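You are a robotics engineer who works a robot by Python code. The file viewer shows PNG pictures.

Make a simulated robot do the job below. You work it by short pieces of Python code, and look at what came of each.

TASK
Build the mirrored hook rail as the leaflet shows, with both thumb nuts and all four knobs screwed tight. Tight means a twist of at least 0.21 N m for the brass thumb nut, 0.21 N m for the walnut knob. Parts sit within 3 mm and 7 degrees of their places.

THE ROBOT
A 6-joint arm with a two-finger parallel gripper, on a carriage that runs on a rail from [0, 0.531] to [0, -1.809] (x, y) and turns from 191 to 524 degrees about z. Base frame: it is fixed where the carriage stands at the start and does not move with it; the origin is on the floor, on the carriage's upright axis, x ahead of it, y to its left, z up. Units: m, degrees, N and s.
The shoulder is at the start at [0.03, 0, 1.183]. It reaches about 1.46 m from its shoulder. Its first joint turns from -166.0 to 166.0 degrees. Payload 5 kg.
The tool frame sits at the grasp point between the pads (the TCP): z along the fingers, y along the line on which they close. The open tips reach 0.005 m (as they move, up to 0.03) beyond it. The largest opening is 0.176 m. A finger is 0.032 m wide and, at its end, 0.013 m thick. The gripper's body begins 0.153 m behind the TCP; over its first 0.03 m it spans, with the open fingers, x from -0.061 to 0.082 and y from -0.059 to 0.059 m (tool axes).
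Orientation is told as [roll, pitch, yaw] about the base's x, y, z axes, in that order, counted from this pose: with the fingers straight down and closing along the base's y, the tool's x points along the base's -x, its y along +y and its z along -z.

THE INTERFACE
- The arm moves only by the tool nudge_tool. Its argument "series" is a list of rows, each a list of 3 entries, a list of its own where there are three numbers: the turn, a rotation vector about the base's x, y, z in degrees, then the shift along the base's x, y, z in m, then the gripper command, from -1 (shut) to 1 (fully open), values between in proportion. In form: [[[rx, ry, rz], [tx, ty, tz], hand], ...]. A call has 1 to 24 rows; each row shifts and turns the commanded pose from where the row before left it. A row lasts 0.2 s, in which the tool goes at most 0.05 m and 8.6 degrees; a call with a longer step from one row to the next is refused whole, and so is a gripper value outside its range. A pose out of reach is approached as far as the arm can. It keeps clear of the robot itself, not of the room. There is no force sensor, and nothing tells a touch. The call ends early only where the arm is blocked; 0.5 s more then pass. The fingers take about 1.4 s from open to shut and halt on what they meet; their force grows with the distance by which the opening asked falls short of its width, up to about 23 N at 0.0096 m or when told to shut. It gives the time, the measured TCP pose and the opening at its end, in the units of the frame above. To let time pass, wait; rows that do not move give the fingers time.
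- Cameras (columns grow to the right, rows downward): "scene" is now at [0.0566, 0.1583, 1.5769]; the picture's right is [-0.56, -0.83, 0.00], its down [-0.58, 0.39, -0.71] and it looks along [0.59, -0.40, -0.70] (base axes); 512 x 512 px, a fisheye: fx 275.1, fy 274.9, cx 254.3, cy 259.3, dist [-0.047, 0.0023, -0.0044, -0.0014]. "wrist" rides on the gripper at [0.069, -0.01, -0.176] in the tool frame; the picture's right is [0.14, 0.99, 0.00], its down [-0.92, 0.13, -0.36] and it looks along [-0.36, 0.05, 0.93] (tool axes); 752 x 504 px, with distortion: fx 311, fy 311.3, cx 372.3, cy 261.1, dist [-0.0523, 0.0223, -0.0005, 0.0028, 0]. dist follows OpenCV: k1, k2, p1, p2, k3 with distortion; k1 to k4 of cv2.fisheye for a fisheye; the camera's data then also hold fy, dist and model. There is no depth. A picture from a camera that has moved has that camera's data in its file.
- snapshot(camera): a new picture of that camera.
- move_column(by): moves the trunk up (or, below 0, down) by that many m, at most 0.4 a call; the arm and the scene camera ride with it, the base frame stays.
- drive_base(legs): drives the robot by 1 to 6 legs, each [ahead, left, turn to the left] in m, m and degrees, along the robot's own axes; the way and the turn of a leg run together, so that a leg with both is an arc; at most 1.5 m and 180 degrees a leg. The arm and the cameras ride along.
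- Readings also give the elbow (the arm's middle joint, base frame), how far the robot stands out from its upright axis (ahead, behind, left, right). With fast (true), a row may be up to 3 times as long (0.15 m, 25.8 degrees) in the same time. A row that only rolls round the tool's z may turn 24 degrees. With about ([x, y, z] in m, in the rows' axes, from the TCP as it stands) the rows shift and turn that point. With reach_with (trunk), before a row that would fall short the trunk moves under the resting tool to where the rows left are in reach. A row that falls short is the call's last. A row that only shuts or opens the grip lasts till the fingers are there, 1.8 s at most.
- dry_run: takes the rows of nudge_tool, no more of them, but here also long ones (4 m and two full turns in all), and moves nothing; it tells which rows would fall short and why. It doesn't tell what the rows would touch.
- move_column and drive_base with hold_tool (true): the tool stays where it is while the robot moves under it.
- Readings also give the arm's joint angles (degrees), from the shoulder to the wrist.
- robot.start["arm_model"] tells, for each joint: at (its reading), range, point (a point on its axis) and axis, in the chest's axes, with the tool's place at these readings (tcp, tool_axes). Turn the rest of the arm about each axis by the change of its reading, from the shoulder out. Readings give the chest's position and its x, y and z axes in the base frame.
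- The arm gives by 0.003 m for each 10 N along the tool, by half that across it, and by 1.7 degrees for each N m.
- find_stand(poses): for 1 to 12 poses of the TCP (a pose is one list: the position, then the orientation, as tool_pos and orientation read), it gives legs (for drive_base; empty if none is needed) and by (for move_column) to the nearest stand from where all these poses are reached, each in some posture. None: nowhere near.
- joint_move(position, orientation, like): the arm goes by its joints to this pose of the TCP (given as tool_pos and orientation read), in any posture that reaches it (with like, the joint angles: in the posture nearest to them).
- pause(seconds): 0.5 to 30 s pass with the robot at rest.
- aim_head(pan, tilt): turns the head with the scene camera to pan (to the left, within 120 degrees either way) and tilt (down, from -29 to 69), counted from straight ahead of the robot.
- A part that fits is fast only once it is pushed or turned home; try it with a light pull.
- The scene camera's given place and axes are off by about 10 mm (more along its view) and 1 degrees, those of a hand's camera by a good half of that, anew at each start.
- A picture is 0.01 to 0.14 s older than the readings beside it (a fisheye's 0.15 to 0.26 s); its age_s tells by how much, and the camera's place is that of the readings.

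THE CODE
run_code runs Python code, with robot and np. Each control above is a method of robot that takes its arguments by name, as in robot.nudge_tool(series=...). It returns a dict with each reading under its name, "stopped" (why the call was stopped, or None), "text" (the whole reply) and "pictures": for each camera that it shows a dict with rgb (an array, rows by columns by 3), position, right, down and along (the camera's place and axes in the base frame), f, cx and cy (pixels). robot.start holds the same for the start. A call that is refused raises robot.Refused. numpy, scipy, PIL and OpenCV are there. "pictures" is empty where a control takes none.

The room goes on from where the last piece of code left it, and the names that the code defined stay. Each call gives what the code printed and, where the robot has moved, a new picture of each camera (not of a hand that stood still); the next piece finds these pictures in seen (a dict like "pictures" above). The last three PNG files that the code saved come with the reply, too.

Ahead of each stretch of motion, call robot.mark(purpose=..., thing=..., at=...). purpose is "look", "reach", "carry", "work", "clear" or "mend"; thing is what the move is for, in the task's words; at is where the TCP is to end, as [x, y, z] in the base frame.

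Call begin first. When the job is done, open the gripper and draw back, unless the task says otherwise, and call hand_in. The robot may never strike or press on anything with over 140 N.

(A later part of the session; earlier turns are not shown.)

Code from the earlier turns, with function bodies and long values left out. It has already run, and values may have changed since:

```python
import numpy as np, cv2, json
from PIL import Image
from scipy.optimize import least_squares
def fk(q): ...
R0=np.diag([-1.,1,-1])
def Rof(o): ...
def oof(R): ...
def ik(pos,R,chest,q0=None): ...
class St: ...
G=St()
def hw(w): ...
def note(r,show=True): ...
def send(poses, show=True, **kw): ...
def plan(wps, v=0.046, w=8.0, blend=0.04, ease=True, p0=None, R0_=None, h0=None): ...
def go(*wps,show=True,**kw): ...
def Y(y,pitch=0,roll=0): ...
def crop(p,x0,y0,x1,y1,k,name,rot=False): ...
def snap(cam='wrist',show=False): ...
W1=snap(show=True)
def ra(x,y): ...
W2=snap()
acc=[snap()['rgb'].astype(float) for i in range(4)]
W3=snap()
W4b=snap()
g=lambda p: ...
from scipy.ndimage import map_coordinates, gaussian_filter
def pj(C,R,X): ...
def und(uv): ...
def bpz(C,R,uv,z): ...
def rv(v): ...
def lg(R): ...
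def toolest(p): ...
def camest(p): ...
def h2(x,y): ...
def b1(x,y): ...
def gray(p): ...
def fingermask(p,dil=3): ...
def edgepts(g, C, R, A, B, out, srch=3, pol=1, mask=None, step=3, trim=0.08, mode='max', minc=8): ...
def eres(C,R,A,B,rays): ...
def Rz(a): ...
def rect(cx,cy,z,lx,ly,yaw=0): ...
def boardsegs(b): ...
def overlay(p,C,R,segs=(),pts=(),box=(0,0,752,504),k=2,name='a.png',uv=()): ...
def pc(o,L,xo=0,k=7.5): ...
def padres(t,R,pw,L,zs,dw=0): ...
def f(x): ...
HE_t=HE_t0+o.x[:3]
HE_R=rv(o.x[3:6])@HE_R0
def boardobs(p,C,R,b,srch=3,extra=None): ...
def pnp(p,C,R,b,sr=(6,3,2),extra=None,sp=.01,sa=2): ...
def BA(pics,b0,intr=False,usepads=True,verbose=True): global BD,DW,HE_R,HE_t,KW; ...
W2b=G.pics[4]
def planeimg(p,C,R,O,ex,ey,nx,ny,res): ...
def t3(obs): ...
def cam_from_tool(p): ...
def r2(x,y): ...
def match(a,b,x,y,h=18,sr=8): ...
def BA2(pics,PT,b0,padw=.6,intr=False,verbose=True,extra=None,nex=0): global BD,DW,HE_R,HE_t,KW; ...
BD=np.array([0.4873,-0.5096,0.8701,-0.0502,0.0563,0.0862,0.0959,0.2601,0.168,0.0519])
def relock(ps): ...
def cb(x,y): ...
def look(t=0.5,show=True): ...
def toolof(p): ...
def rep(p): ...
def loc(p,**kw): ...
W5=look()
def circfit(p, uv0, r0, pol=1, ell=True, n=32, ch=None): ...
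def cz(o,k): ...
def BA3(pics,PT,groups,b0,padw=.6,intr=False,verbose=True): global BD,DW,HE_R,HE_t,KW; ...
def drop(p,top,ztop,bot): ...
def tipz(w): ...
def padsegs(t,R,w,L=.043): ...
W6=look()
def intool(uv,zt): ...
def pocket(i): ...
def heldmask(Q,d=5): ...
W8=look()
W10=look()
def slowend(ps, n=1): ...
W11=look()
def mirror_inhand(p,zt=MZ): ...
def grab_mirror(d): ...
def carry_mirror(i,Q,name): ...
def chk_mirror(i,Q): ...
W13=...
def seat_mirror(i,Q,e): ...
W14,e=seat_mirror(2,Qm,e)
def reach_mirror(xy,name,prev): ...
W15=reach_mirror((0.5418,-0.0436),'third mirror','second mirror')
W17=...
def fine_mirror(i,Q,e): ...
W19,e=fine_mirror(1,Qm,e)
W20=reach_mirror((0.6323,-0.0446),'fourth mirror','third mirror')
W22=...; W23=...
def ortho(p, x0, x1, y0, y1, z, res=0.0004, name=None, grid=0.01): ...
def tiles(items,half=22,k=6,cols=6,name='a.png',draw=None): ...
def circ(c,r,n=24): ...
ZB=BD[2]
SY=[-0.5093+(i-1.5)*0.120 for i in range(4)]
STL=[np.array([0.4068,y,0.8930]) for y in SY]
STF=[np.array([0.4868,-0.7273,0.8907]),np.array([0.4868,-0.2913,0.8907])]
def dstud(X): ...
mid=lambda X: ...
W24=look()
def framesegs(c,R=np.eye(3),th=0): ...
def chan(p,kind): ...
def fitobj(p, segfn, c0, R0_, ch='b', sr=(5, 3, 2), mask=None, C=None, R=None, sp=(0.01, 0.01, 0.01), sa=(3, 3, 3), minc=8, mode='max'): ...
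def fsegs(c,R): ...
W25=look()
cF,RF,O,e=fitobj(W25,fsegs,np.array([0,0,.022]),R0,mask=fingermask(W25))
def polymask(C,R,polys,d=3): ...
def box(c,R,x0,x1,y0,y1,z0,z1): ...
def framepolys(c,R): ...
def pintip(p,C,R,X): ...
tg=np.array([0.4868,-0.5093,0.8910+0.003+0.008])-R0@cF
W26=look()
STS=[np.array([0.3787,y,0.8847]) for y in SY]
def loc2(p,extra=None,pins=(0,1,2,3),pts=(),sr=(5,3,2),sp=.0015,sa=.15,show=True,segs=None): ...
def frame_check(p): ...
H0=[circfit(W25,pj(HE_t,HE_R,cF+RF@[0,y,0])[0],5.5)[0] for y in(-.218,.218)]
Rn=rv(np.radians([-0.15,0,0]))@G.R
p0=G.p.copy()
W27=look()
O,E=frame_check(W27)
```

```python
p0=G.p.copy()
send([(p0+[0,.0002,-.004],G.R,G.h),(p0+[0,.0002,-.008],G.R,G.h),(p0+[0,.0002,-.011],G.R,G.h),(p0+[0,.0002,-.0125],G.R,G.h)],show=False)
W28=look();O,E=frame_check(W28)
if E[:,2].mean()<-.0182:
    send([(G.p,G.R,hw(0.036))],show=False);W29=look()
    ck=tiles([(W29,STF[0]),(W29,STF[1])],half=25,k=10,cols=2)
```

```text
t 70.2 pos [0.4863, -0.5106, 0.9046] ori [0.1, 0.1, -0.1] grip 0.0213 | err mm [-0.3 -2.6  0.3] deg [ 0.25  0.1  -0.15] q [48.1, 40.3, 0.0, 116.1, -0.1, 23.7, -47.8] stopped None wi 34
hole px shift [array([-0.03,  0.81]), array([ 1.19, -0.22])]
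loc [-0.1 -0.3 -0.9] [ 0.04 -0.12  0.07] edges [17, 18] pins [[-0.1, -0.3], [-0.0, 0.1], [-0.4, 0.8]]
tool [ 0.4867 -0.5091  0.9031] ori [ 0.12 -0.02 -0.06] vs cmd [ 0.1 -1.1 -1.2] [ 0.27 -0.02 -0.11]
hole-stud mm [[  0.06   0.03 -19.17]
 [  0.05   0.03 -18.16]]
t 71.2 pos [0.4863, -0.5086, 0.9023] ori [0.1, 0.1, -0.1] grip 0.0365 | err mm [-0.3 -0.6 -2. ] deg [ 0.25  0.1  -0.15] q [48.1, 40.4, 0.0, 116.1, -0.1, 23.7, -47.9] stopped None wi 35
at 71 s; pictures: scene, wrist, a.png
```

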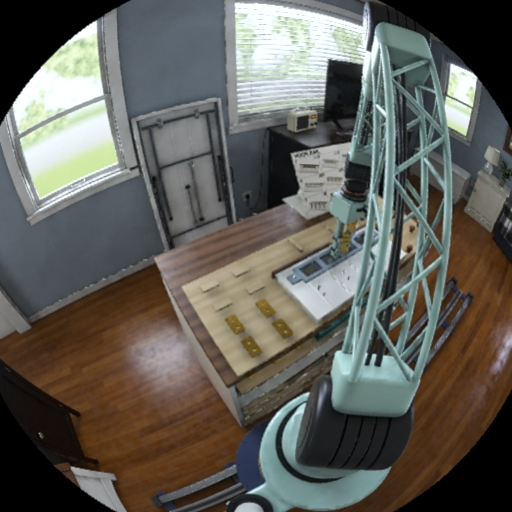

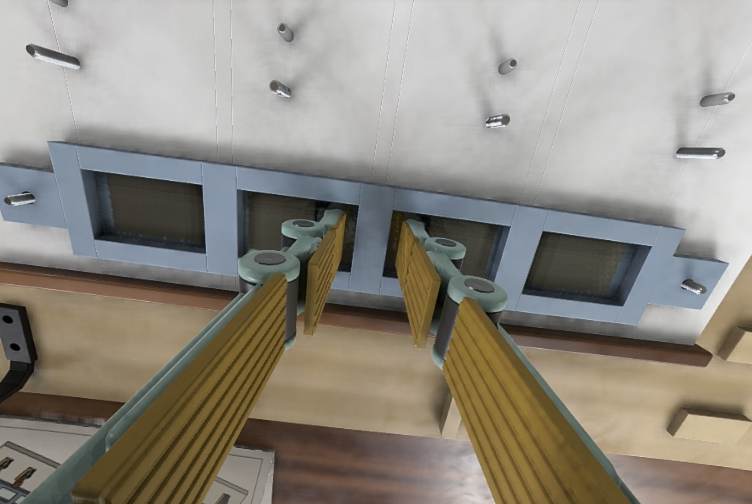

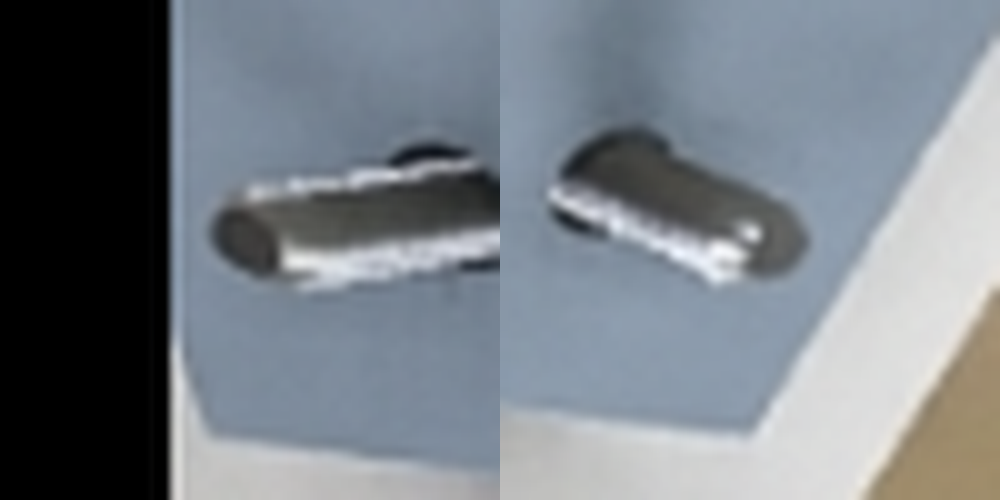

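```python
_=loc2(W29,polymask(HE_t,HE_R,framepolys(cF,RF)))
c1m=cz((130,140),6)
NA,e=t3([(W1['C'],W1['R'],c1m(1309,324)),(W19['C'],W19['R'],(9,242))]);print(NA,e)
print(bpz(W1['C'],W1['R'],[c1m(1030,841)],NA[2]))
NB=bpz(W1['C'],W1['R'],[c1m(1030,841)],NA[2])[0]
ck=tiles([(W1,NA),(W19,NA+[0,.01,0]),(W23,NA),(W1,NB),(W26,NA),(W2b,NB)],half=32,k=8,cols=3)
```

```text
loc [ 0.4 -0.5 -0.6] [ 0.05 -0.13 -0.02] edges [17, 18] pins [[0.0, -1.0], [-0.3, 0.2], [-0.2, 0.6]]
tool [ 0.4867 -0.5089  0.9022] ori [ 0.11 -0.07 -0.08] vs cmd [ 0.1 -1.  -2.1] [ 0.26 -0.08 -0.13]
[ 0.5243 -0.8107  0.8669] [[-0.0, 0.4], [0.0, -0.8]]
[[ 0.6797 -0.8729  0.8669]]
at 71 s; pictures: a.png
```

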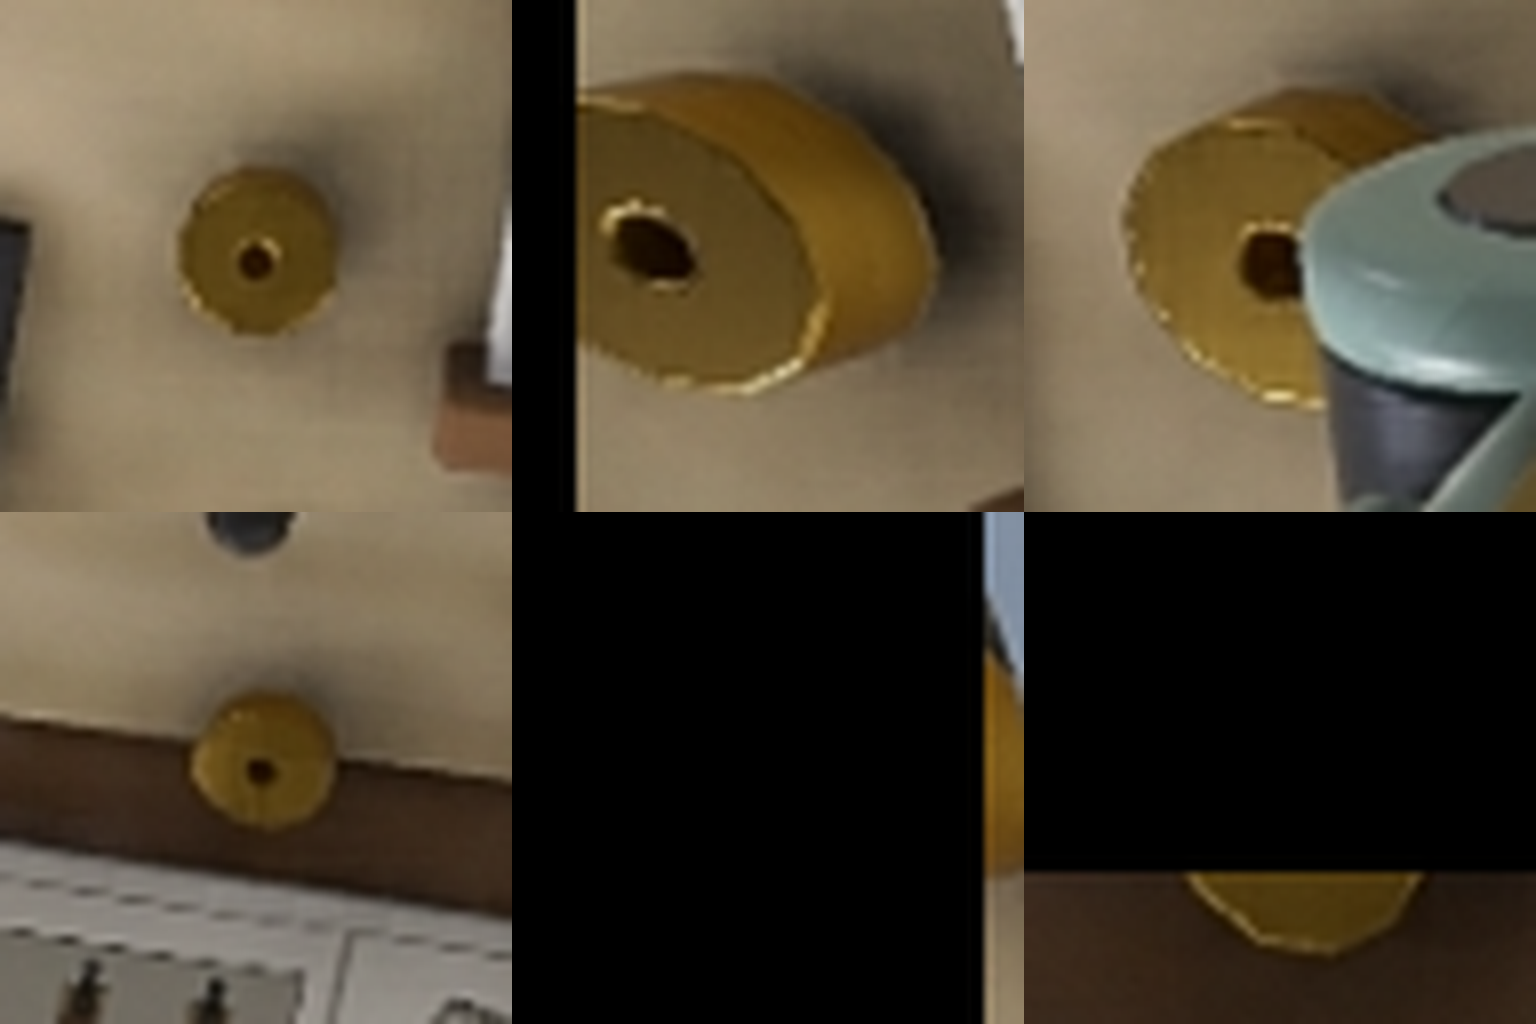

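```python
def dn(X): return [circ(X,.013),circ(X-[0,0,.015],.013),circ(X,.003)]
ck=tiles([(W1,NA),(W19,NA),(W23,NA),(W1,NB)],half=32,k=6,cols=4,draw=dn,name='b.png')
tg=np.array([NA[0],NA[1],0.918])
robot.mark(purpose='reach',thing='first thumb nut',at=[NA[0],NA[1],0.885])
r=send(slowend(plan([(G.p+[0,0,0.05],Y(0),hw(0.04)),([tg[0],tg[1],0.955],Y(98),hw(0.044)),(tg,)],v=0.04,blend=0.025)))
W30=look();_=loc2(W30,polymask(W30['C'],W30['R'],framepolys(np.array([.4868,-.5093,ZB+.008]),np.eye(3))))
overlay(W30,W30['C'],W30['R'],segs=[(c[i],c[i+1]) for c in dn(NA) for i in range(24)],box=(300,170,450,290),k=8)
```

```text
t 75.2 pos [0.525, -0.8131, 0.9183] ori [0.0, -0.2, 98.0] grip 0.0443 | err mm [ 0.7 -2.4  0.3] deg [0.2  0.03 0.  ] q [58.7, 55.5, 0.0, 74.0, 0.1, 50.8, -156.8] stopped None wi 36
t 75.7 pos [0.525, -0.813, 0.9185] ori [0.0, -0.1, 98.0] grip 0.0443 | err mm [ 0.7 -2.3  0.5] deg [ 0.1   0.01 -0.  ] q [58.7, 55.4, 0.0, 74.0, 0.2, 50.8, -156.8] stopped None wi 36
loc [-0.3  0.6 -1.1] [0.01 0.06 0.01] edges [16, 18, 19] pins []
tool [ 0.5241 -0.8118  0.9169] ori [-0.02 -0.17 98.02] vs cmd [-0.2 -1.1 -1.1] [0.17 0.01 0.02]
at 76 s; pictures: scene, wrist, b.png, a.png
```

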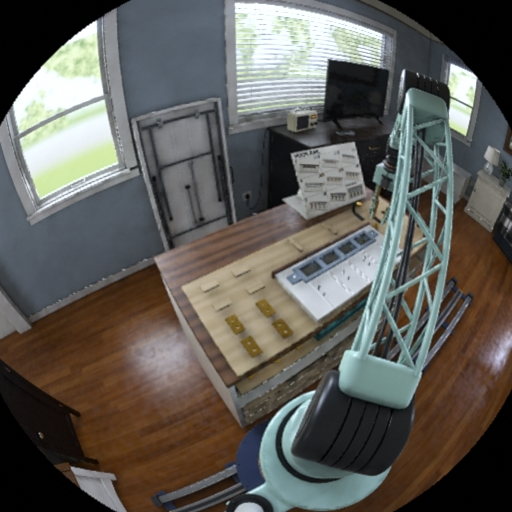

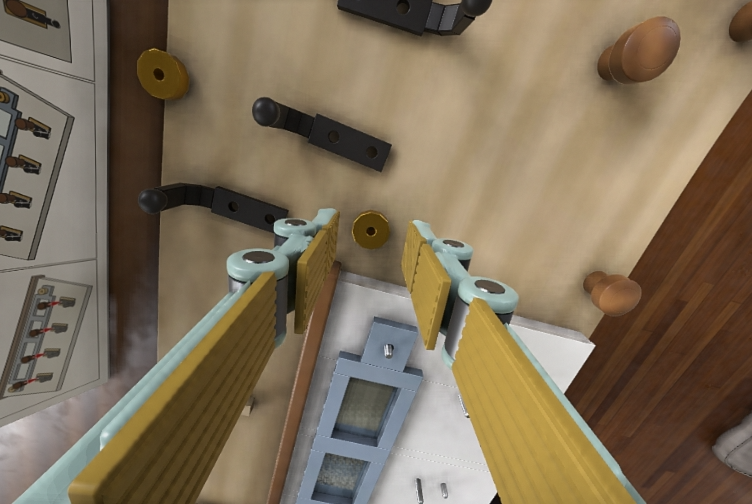

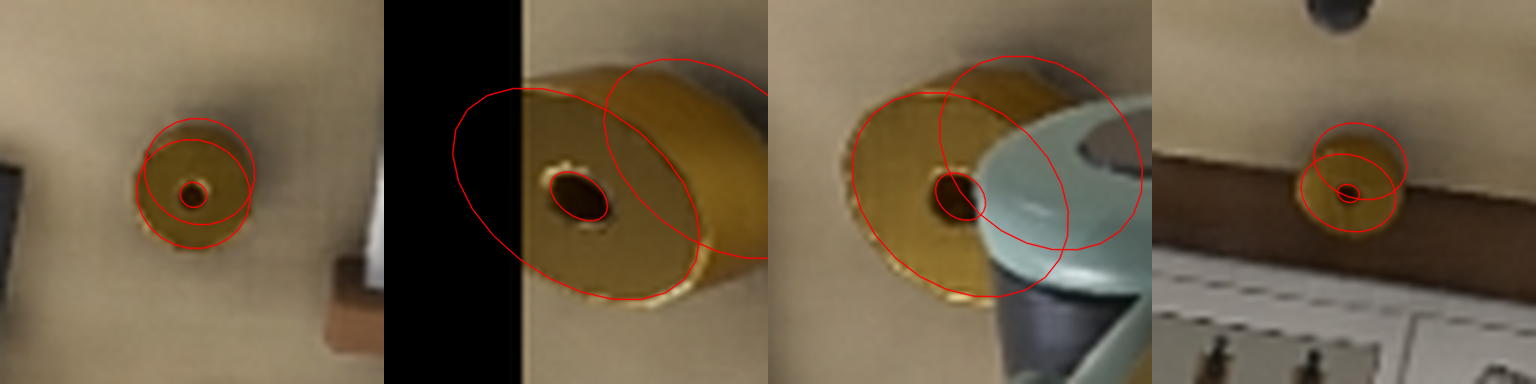

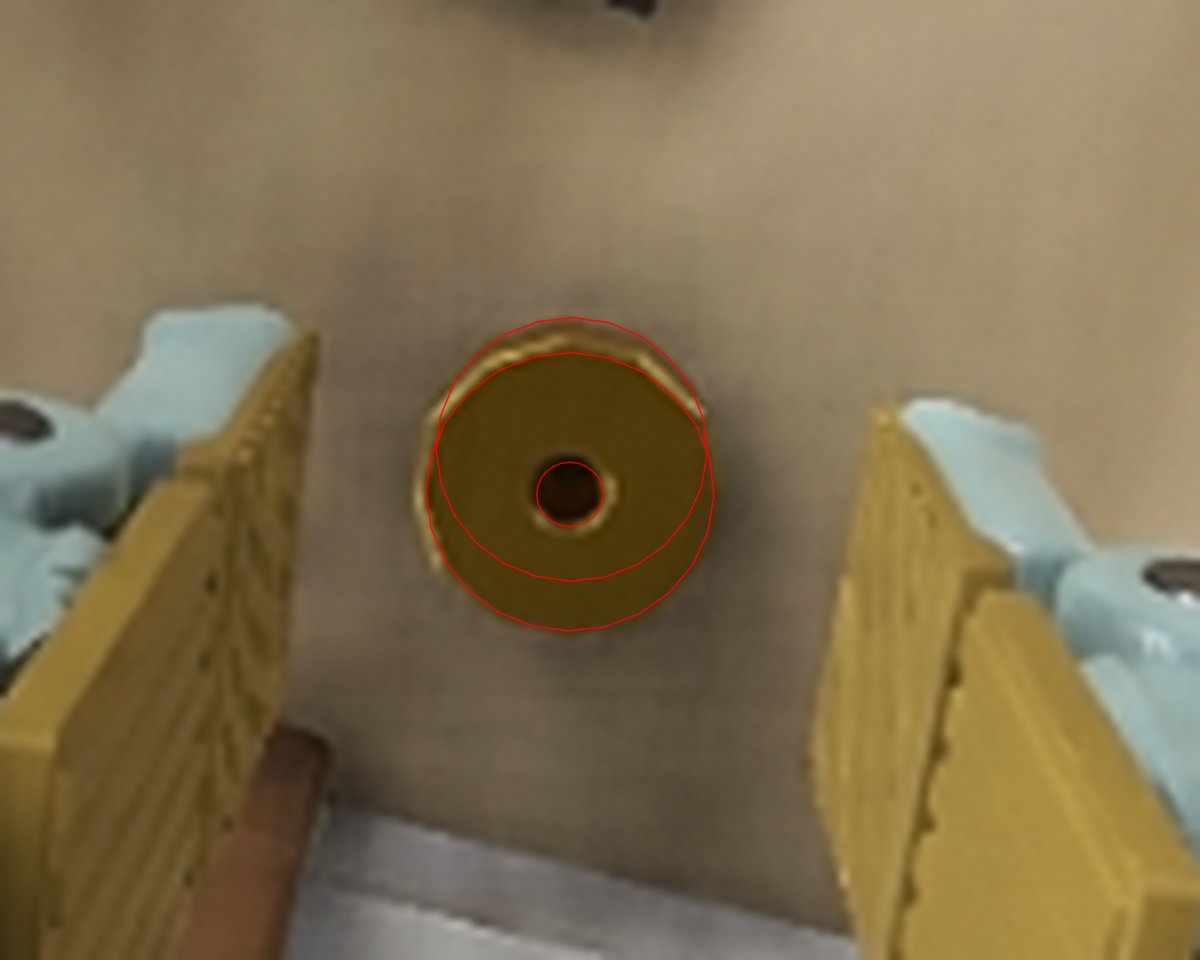

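```python
h30=circfit(W30,pj(W30['C'],W30['R'],NA)[0],5)[0];h19=circfit(W19,(9.5,242),5)[0];h1=circfit(W1,c1m(1309,324),2.6)[0]
NA,e=t3([(W30['C'],W30['R'],h30),(W19['C'],W19['R'],h19),(W1['C'],W1['R'],h1)]);print(NA,e)
hb=circfit(W30,(159,74),5.5)[0];NB,e=t3([(W30['C'],W30['R'],hb),(W1['C'],W1['R'],c1m(1030,841))]);print(NB,e)
def polar(p,c,z,r0=.0105,r1=.017,C=None,R=None):
    C=p['C'] if C is None else C;R=p['R'] if R is None else R
    a=np.radians(np.arange(0,360,1.));rr=np.arange(r0,r1,.00005)
    X=np.stack([c[0]+rr[:,None]*np.cos(a),c[1]+rr[:,None]*np.sin(a),np.full((len(rr),360),z)],-1)
    uv=pj(C,R,X.reshape(-1,3)).reshape(len(rr),360,2).astype(np.float32)
    return cv2.remap(p['rgb'],uv[...,0],uv[...,1],cv2.INTER_CUBIC),rr
def ngon(c,r,ph,n=12): 
    a=np.radians(ph+np.arange(n+1)*360/n);return np.array(c)+r*np.c_[np.cos(a),np.sin(a),0*a]
ims_=[ortho(p,c[0]-.022,c[0]+.022,c[1]-.022,c[1]+.022,c[2],.00009) for p,c in((W30,NA),(W19,NA),(W30,NB))]
Image.fromarray(np.hstack(ims_)).save('a.png')
def dn(X): return [circ(X,.014),circ(X-[0,0,.012],.014)]
ck=tiles([(W19,NA+[0,.0,0]),(W23,NA),(W30,NB)],half=40,k=6,cols=3,draw=dn,name='b.png')
```

```text
[ 0.5247 -0.811   0.8668] [[-0.2, 0.0], [-0.1, 0.2], [-0.0, -0.2]]
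[ 0.6802 -0.8729  0.8665] [[0.4, -0.0], [0.0, 0.1]]
at 76 s; pictures: a.png, b.png
```

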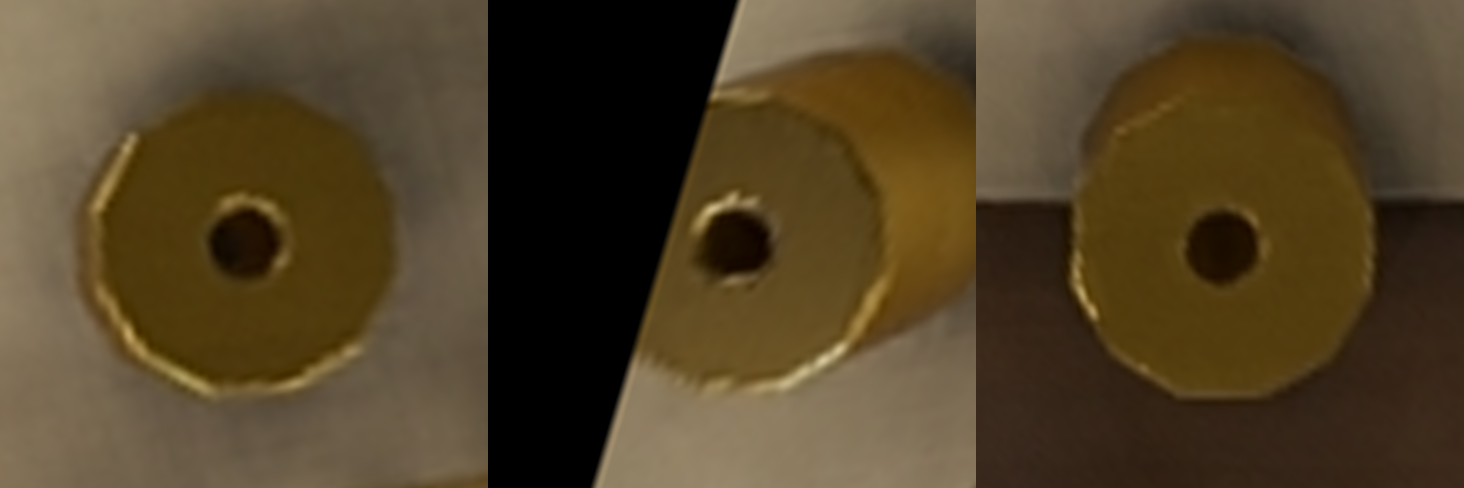

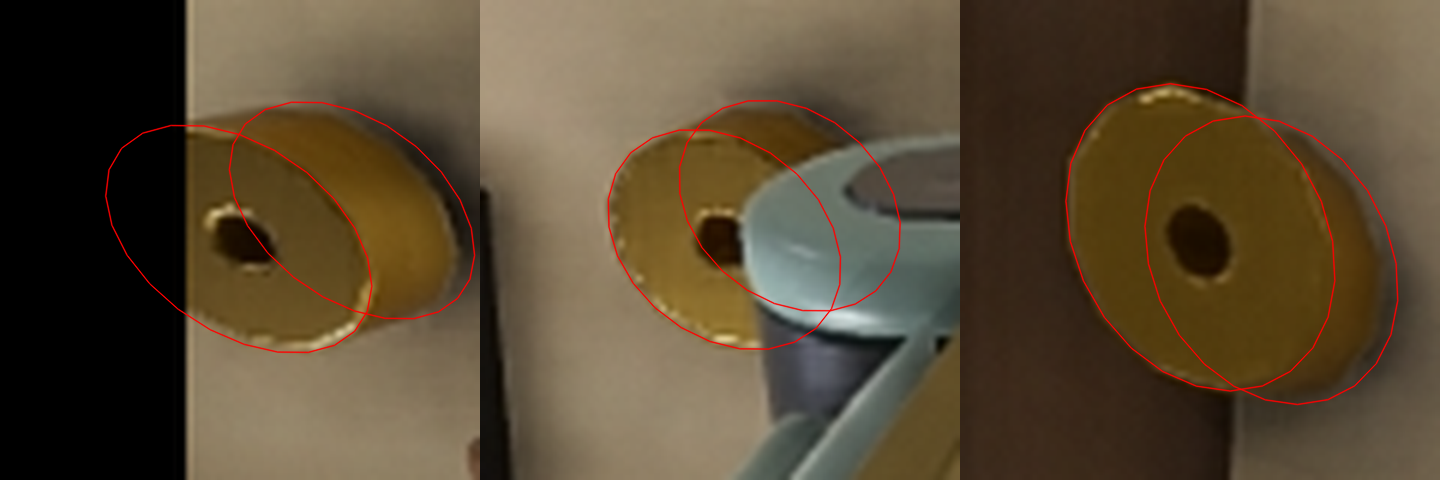

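```python
for p in (W24,W11,W15,W20): pass
obs=[]
for p in (W1,W3,W4b,W5,W6,W8,W10,W13,W17,W22,W30):
    uv=edgepts(gray(p),p['C'],p['R'],np.array([.688,-1.05,.85]),np.array([.688,0.02,.85]),[1,0,0],7,-1,fingermask(p,6),minc=25,trim=.01)
    if len(uv)>5: obs.append((p,und(uv)))
def f(x): return np.concatenate([eres(p['C'],p['R'],np.array([x[0],-1.05,x[2]]),np.array([x[1],.02,x[2]]),ry) for p,ry in obs])
o=least_squares(f,[.688,.688,.85],loss='cauchy',f_scale=.3,x_scale=1e-3);print(o.x,np.median(np.abs(o.fun)),len(o.fun))
m=dict(W2);m['rgb']=np.mean(acc,0).astype(np.uint8)
a=Image.fromarray(m['rgb'][240:272,440:476]).resize((540,480),Image.LANCZOS).rotate(180)
b=Image.fromarray(m['rgb'][146:178,452:488]).resize((540,480),Image.LANCZOS).rotate(180)
c=Image.fromarray(W3['rgb'][432:464,246:282]).resize((540,480),Image.LANCZOS).rotate(180)
Image.fromarray(np.hstack([a,b,c])).save('a.png')
crop(W30,560,0,752,330,4,'b.png')
```

```text
[0.6859 0.6865 0.851 ] 0.2408038856748637 227
at 76 s; pictures: a.png, b.png
```

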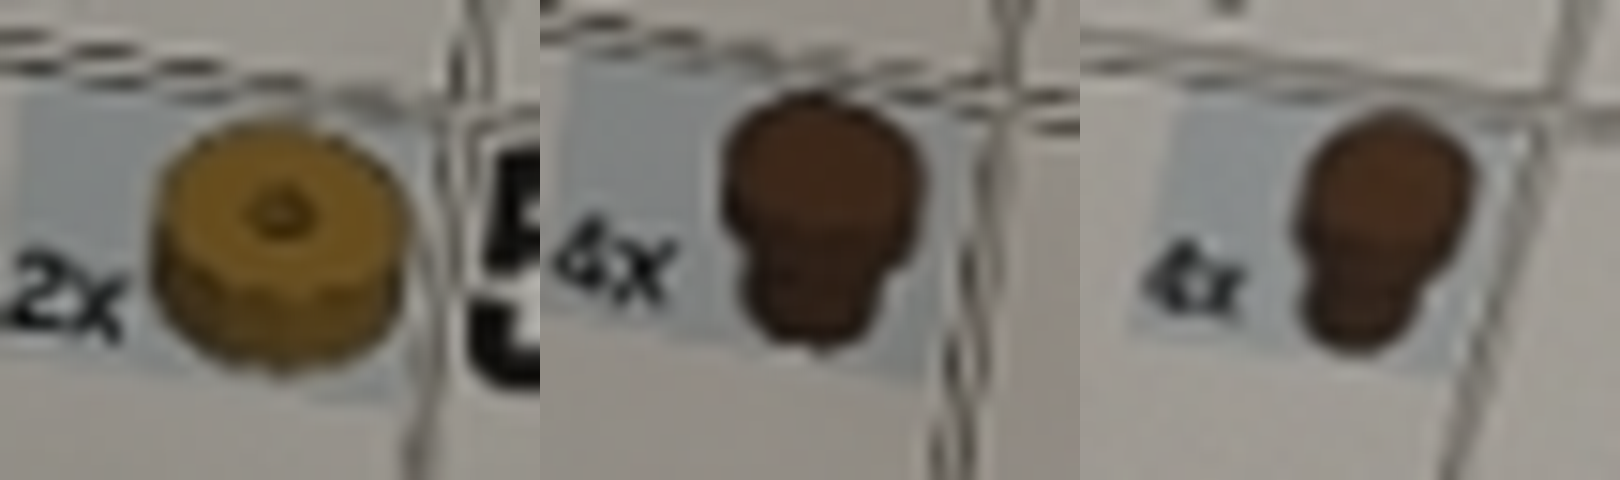

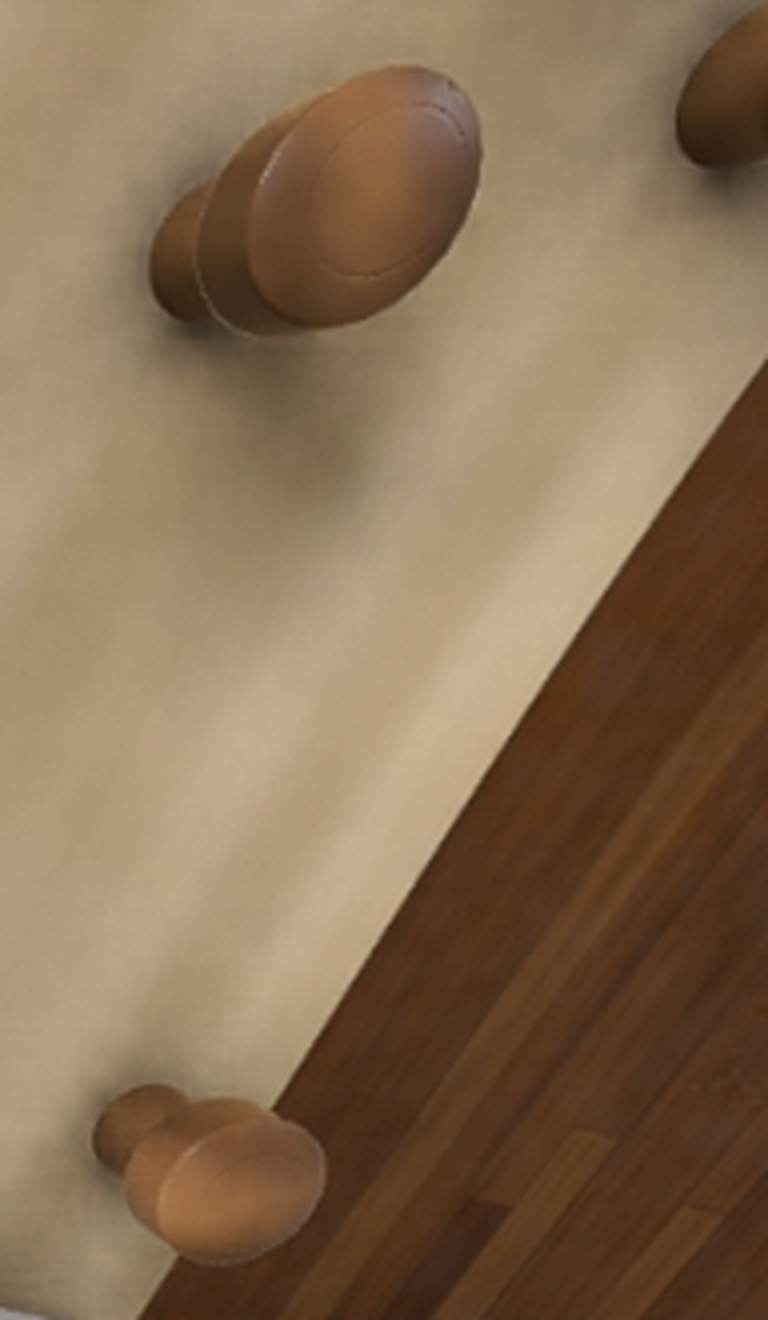

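```python
ZM=0.8515
off=toolof(W30)[0]-G.p
tg=np.array([NA[0],NA[1],0.8852])-off*.8
r=send(slowend(plan([(tg+[0,0,.012],Y(90)),(tg,)],v=0.016,blend=0.005)),show=False)
W31=look()
def nut_in_tool(p,zt,r0=5.2):
    u=circfit(p,pj(HE_t,HE_R,[0,0,zt])[0],r0)[0];return intool([u],zt)[0],u
FRW=framepolys(np.array([.4868,-.5093,ZB+.008]),np.eye(3))
def locb(p,**kw):
    C,R=cam_from_tool(p);return loc2(p,polymask(C,R,FRW,4),**kw)
_=locb(W31);t,R=toolof(W31);n=(NA-t)@R;print('nut in tool pred',n,nut_in_tool(W31,n[2]))
overlay(W31,HE_t,HE_R,segs=[(c[i],c[i+1]) for c in [circ([0,0,n[2]],.014)] for i in range(24)],box=(320,190,430,290),k=8)
```

```text
t 77.4 pos [0.5267, -0.8125, 0.8858] ori [0.1, 0.3, 90.1] grip 0.0443 | err mm [ 1.8 -2.3 -0.3] deg [-0.3  0.1  0.1] q [58.6, 57.0, 0.0, 74.9, -0.1, 47.9, -148.5] stopped None wi 37
loc [-1.1  0.8 -1.2] [-0.01  0.05  0.03] edges [16, 18, 19] pins []
tool [ 0.5249 -0.8109  0.8847] ori [ 0.07  0.31 90.14] vs cmd [-0.  -0.7 -1.3] [-0.31  0.07  0.14]
nut in tool pred [0.     0.0001 0.0179] (array([-0.0001,  0.0002,  0.0179]), array([371.2906, 244.0499]))
at 77 s; pictures: scene, wrist, a.png
```

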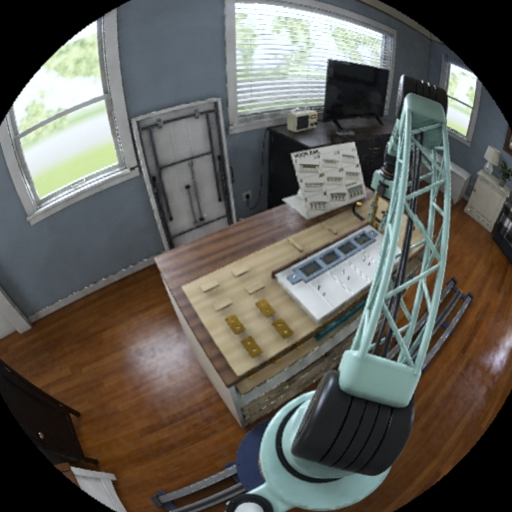

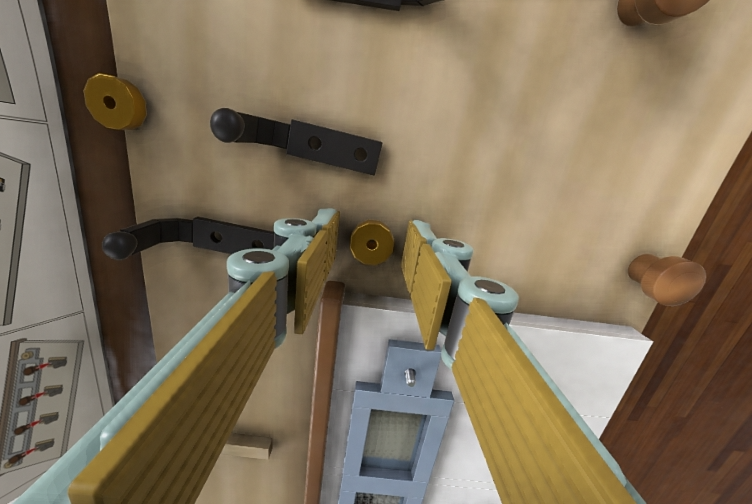

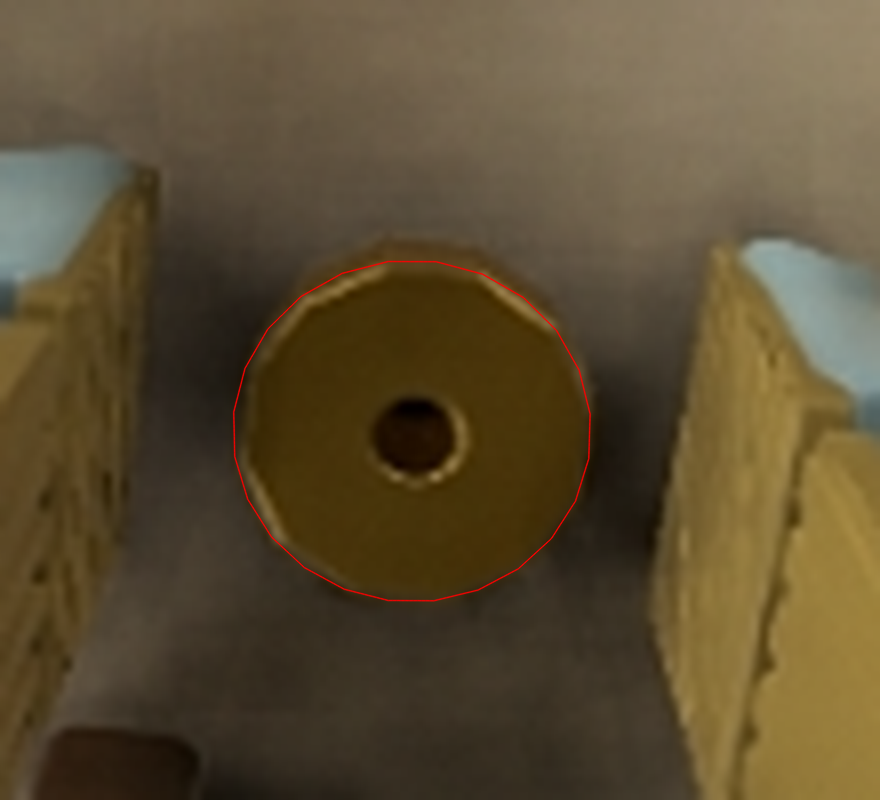

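```python
send([(G.p,G.R,hw(0.012))],show=False)
W32=look();NZ=0.0179;nt,u=nut_in_tool(W32,NZ);print(nt,u)
tg=np.array([STF[0][0],STF[0][1],0.8910+0.0035+NZ+0.0152])-Y(110)@[nt[0],nt[1],0]-off*.8
robot.mark(purpose='carry',thing='first thumb nut',at=[STF[0][0],STF[0][1],0.924])
r=send(slowend(plan([(G.p+[0,0,0.06],),([tg[0],tg[1],0.947],Y(110)),(tg,)],v=0.03,blend=0.02)),show=False)
W33=look();_=locb(W33);nt,u=nut_in_tool(W33,NZ);t,R=toolof(W33);print(nt,u,'nut-stud',(t+R@(nt+[0,0,.0152])-STF[0])*1000)
cw,Rw,O,e=fitobj(W29,fsegs,np.array([.4868,-.5093,ZB+.008]),np.eye(3),C=W29['C'],R=W29['R'],mask=fingermask(W29),sr=(2,2),sp=(.002,.002,.002),sa=(.5,.5,.5));print(cw,np.degrees(lg(Rw)),e)
overlay(W33,W33['C'],W33['R'],segs=fsegs(cw,Rw)+boardsegs(BD)[16:])
```

```text
t 78.7 pos [0.5268, -0.8124, 0.8858] ori [0.1, 0.3, 90.1] grip 0.0273 | err mm [ 1.9 -2.2 -0.3] deg [-0.3  0.1  0.1] q [58.6, 57.0, 0.0, 74.9, -0.1, 47.9, -148.6] stopped None wi 38
[ 0.0001 -0.0001  0.0179] [370.7768 243.8113]
t 81.3 pos [0.4858, -0.7276, 0.9268] ori [-0.2, -0.2, 110.0] grip 0.0273 | err mm [-1.  -1.2 -1.7] deg [ 0.26 -0.12 -0.  ] q [57.9, 48.1, 0.0, 90.2, 0.2, 41.8, -168.1] stopped None wi 39
loc [-0.5  1.1 -0. ] [0.07 0.03 0.05] edges [16, 18, 19] pins [[-0.3, 0.1]]
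tool [ 0.4857 -0.7266  0.9272] ori [ -0.09  -0.26 110.05] vs cmd [-1.1 -0.2 -1.3] [0.27 0.01 0.05]
[-0.0006  0.0001  0.0179] [371.0105 244.8336] nut-stud [-1.3875  1.3657  3.113 ]
[ 0.4868 -0.5092  0.8803] [ 0.0719  0.014  -0.0708] 0.06741213285861432
at 81 s; pictures: scene, wrist, a.png
```

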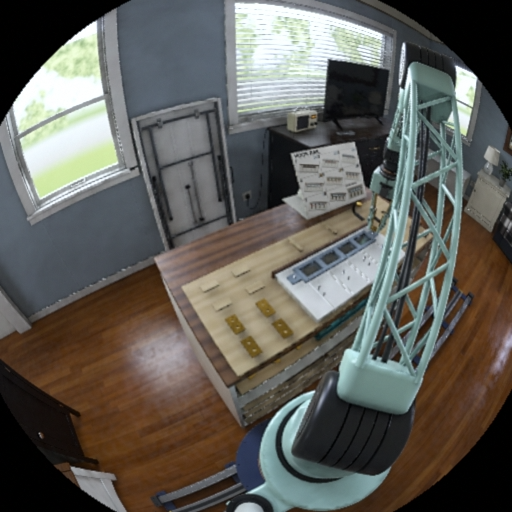

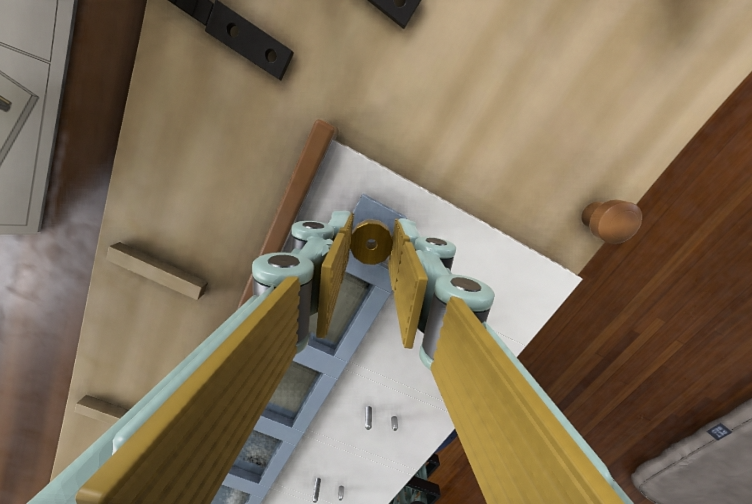

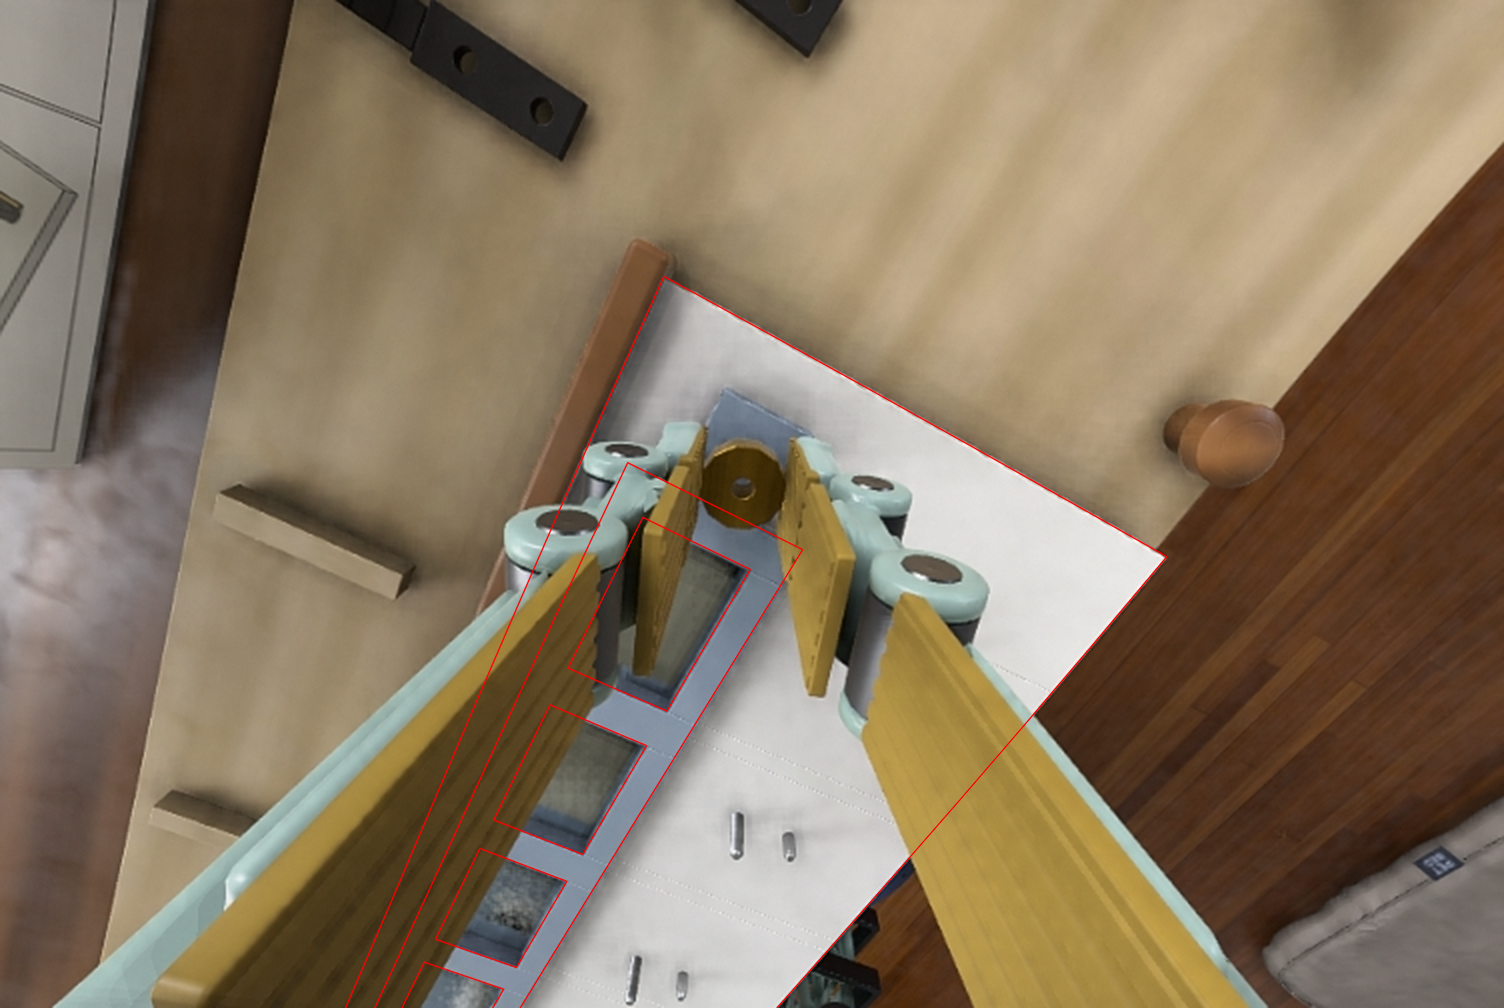

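```python
FC=np.array([.4868,-.5092,ZB+.0082]);FRr=Rz(-0.05)
def fsegs2(c,R):
    S=[]
    for i in range(4): S+=[e+(0,) for e in rect(0,(i-1.5)*.096,0,.045,.075)]
    S+=[e+(0,) for e in rect(0,0,0,.072,.396)][0::2]
    for sg in(-1,1):
        r_=rect(0,sg*.218,0,.036,.040);S+=[r_[0]+(0,),r_[2]+(0,),r_[1 if sg>0 else 3]+(0,)]
    return [(c+R@a,c+R@b,R@o,p) for a,b,o,p in S]
MAPX=[]   # polygons of things set on the board, to mask
def loc3(p,pins=(0,1,2,3),sr=(4,2,1.5),sp=.0012,sa=.13,show=True,held=None,C0=None,R0_=None,useframe=True):
    if C0 is None: C0,R0_=cam_from_tool(p)
    C,R=C0,R0_;SB=boardsegs(BD)[16:];SF=fsegs2(FC,FRr) if useframe else [];x=np.zeros(6);g=gray(p);fm=fingermask(p,4)
    if held is not None: fm=fm|held
    for srch in sr:
        mx=fm|polymask(C,R,MAPX,3) if MAPX else fm
        m1=mx|polymask(C,R,FRW,3);O=[]
        for k,(A,B,out,pol) in enumerate(SB):
            if k==2 and C[0]>.535: continue
            uv=edgepts(g,C,R,A,B,out,srch,pol,m1,minc=15,trim=.02)
            if len(uv)>=3:O.append((A,B,und(uv),uv))
        for (A,B,out,pol) in SF:
            uv=edgepts(g,C,R,A,B,out,min(srch,2.5),pol,mx,minc=10,step=5)
            if len(uv)>=3:O.append((A,B,und(uv),uv))
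        PP=[(STS[k],pintip(p,C,R,STS[k])) for k in pins];PP=[a for a in PP if a[1] is not None and not mx[int(a[1][1]),int(a[1][0])]]
        def f(x):
            Cc,Rc=C0+x[:3],rv(x[3:])@R0_
            e=np.concatenate([eres(Cc,Rc,A,B,ry)/.3 for A,B,ry,_ in O]+[(pj(Cc,Rc,X)[0]-u)/.3 for X,u in PP])
            return np.r_[np.sign(e)*np.sqrt(np.log1p(e*e))*.6,x[:3]/sp,x[3:]/np.radians(sa)]
        o=least_squares(f,x,x_scale=1e-3);x=o.x;C,R=C0+x[:3],rv(x[3:])@R0_
    p['C'],p['R']=C,R;p['O']=O
    if show: print('loc',np.round(x[:3]*1000,1),np.round(np.degrees(x[3:]),2),'n',len(O),len(PP),'med',round(np.median(np.abs(o.fun))/.6*.3,2),end=' ');rep(p)
    return toolof(p)
t,R=loc3(W33)
NT=np.array([0,0,NZ+.0152]);e=t+R@NT-STF[0];print(e*1000)
p0=G.p.copy();d=np.array([-e[0],-e[1],0])
send([(p0+d+[0,0,-.001],G.R,G.h),(p0+d+[0,0,-.003],G.R,G.h),(p0+d+[0,0,-.005],G.R,G.h),(p0+d+[0,0,-.0062],G.R,G.h)],show=False)
W34=look();t,R=loc3(W34);print('nut-stud',(t+R@NT-STF[0])*1000)
def nutviews(ps,name='a.png',box=(335,205,410,280),k=6):
    Image.fromarray(np.hstack([np.array(Image.fromarray(p['rgb'][box[1]:box[3],box[0]:box[2]]).resize(((box[2]-box[0])*k,(box[3]-box[1])*k),Image.LANCZOS)) for p in ps])).save(name)
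nutviews([W32,W33,W34])
```

```text
loc [-0.1  1.  -0.8] [0.09 0.18 0.06] n 16 1 med 0.2 tool [ 0.4857 -0.7266  0.9265] ori [  0.05  -0.33 110.05] vs cmd [-1.1 -0.2 -2. ] [0.3  0.16 0.05]
[-1.1567  0.8493  2.3776]
t 82.8 pos [0.4884, -0.7282, 0.9215] ori [0.0, -0.4, 110.0] grip 0.0273 | err mm [ 0.4 -0.9 -0.8] deg [0.38 0.14 0.  ] q [57.9, 48.7, 0.0, 89.9, 0.0, 41.8, -167.9] stopped None wi 40
loc [-0.1  0.3 -1.7] [0.09 0.21 0.05] n 15 1 med 0.2 tool [ 0.4868 -0.7273  0.9198] ori [  0.19  -0.56 110.05] vs cmd [-1.1  0.  -2.5] [0.46 0.37 0.05]
nut-stud [-0.1738  0.2747 -4.3409]
at 83 s; pictures: scene, wrist, a.png
```

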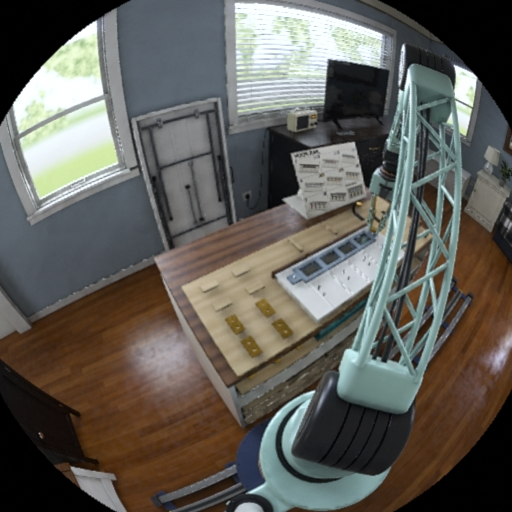

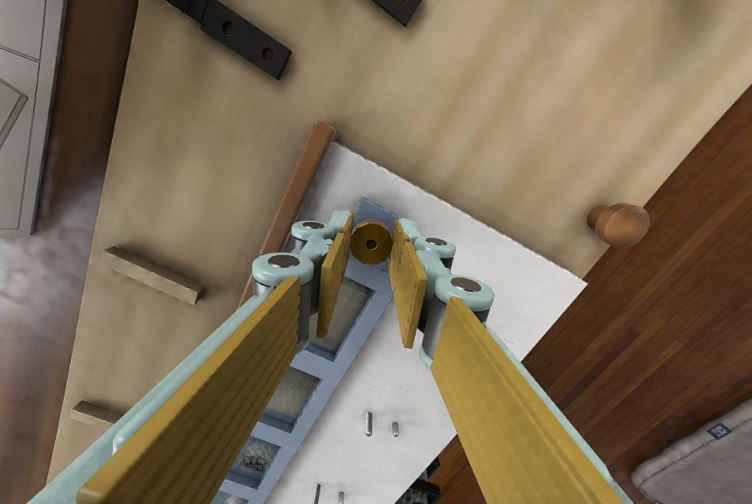

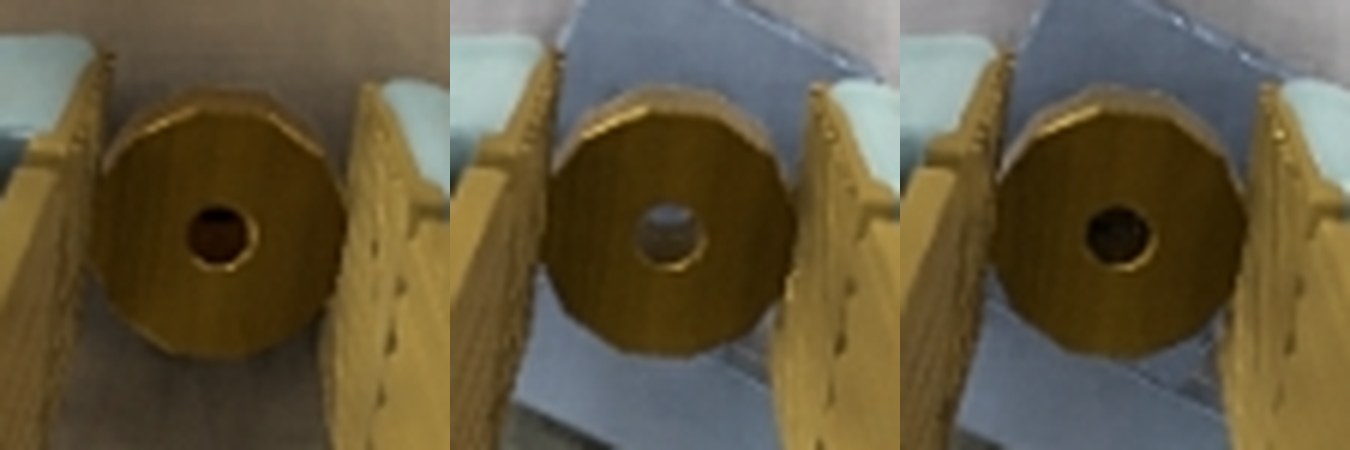

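```python
p0=G.p.copy()
send([(p0+[0,0,-.0013],G.R,G.h),(p0+[0,0,-.0025],G.R,G.h)],show=False)
W35=look();t,R=loc3(W35);print('nut-stud',(t+R@NT-STF[0])*1000)
nutviews([W32,W34,W35])
```

```text
t 83.8 pos [0.4884, -0.7288, 0.9185] ori [0.0, -0.2, 110.0] grip 0.0262 | err mm [ 0.4 -1.5 -1.3] deg [0.19 0.07 0.  ] q [57.9, 48.8, 0.0, 90.1, 0.1, 41.2, -168.0] stopped None wi 41
loc [-0.1  0.5 -1.6] [0.06 0.19 0.05] n 14 1 med 0.17 tool [ 0.487  -0.7275  0.9176] ori [  0.13  -0.29 110.07] vs cmd [-1.  -0.3 -2.2] [0.23 0.22 0.08]
nut-stud [ 0.0474 -0.11   -6.5258]
at 84 s; pictures: scene, wrist, a.png
```

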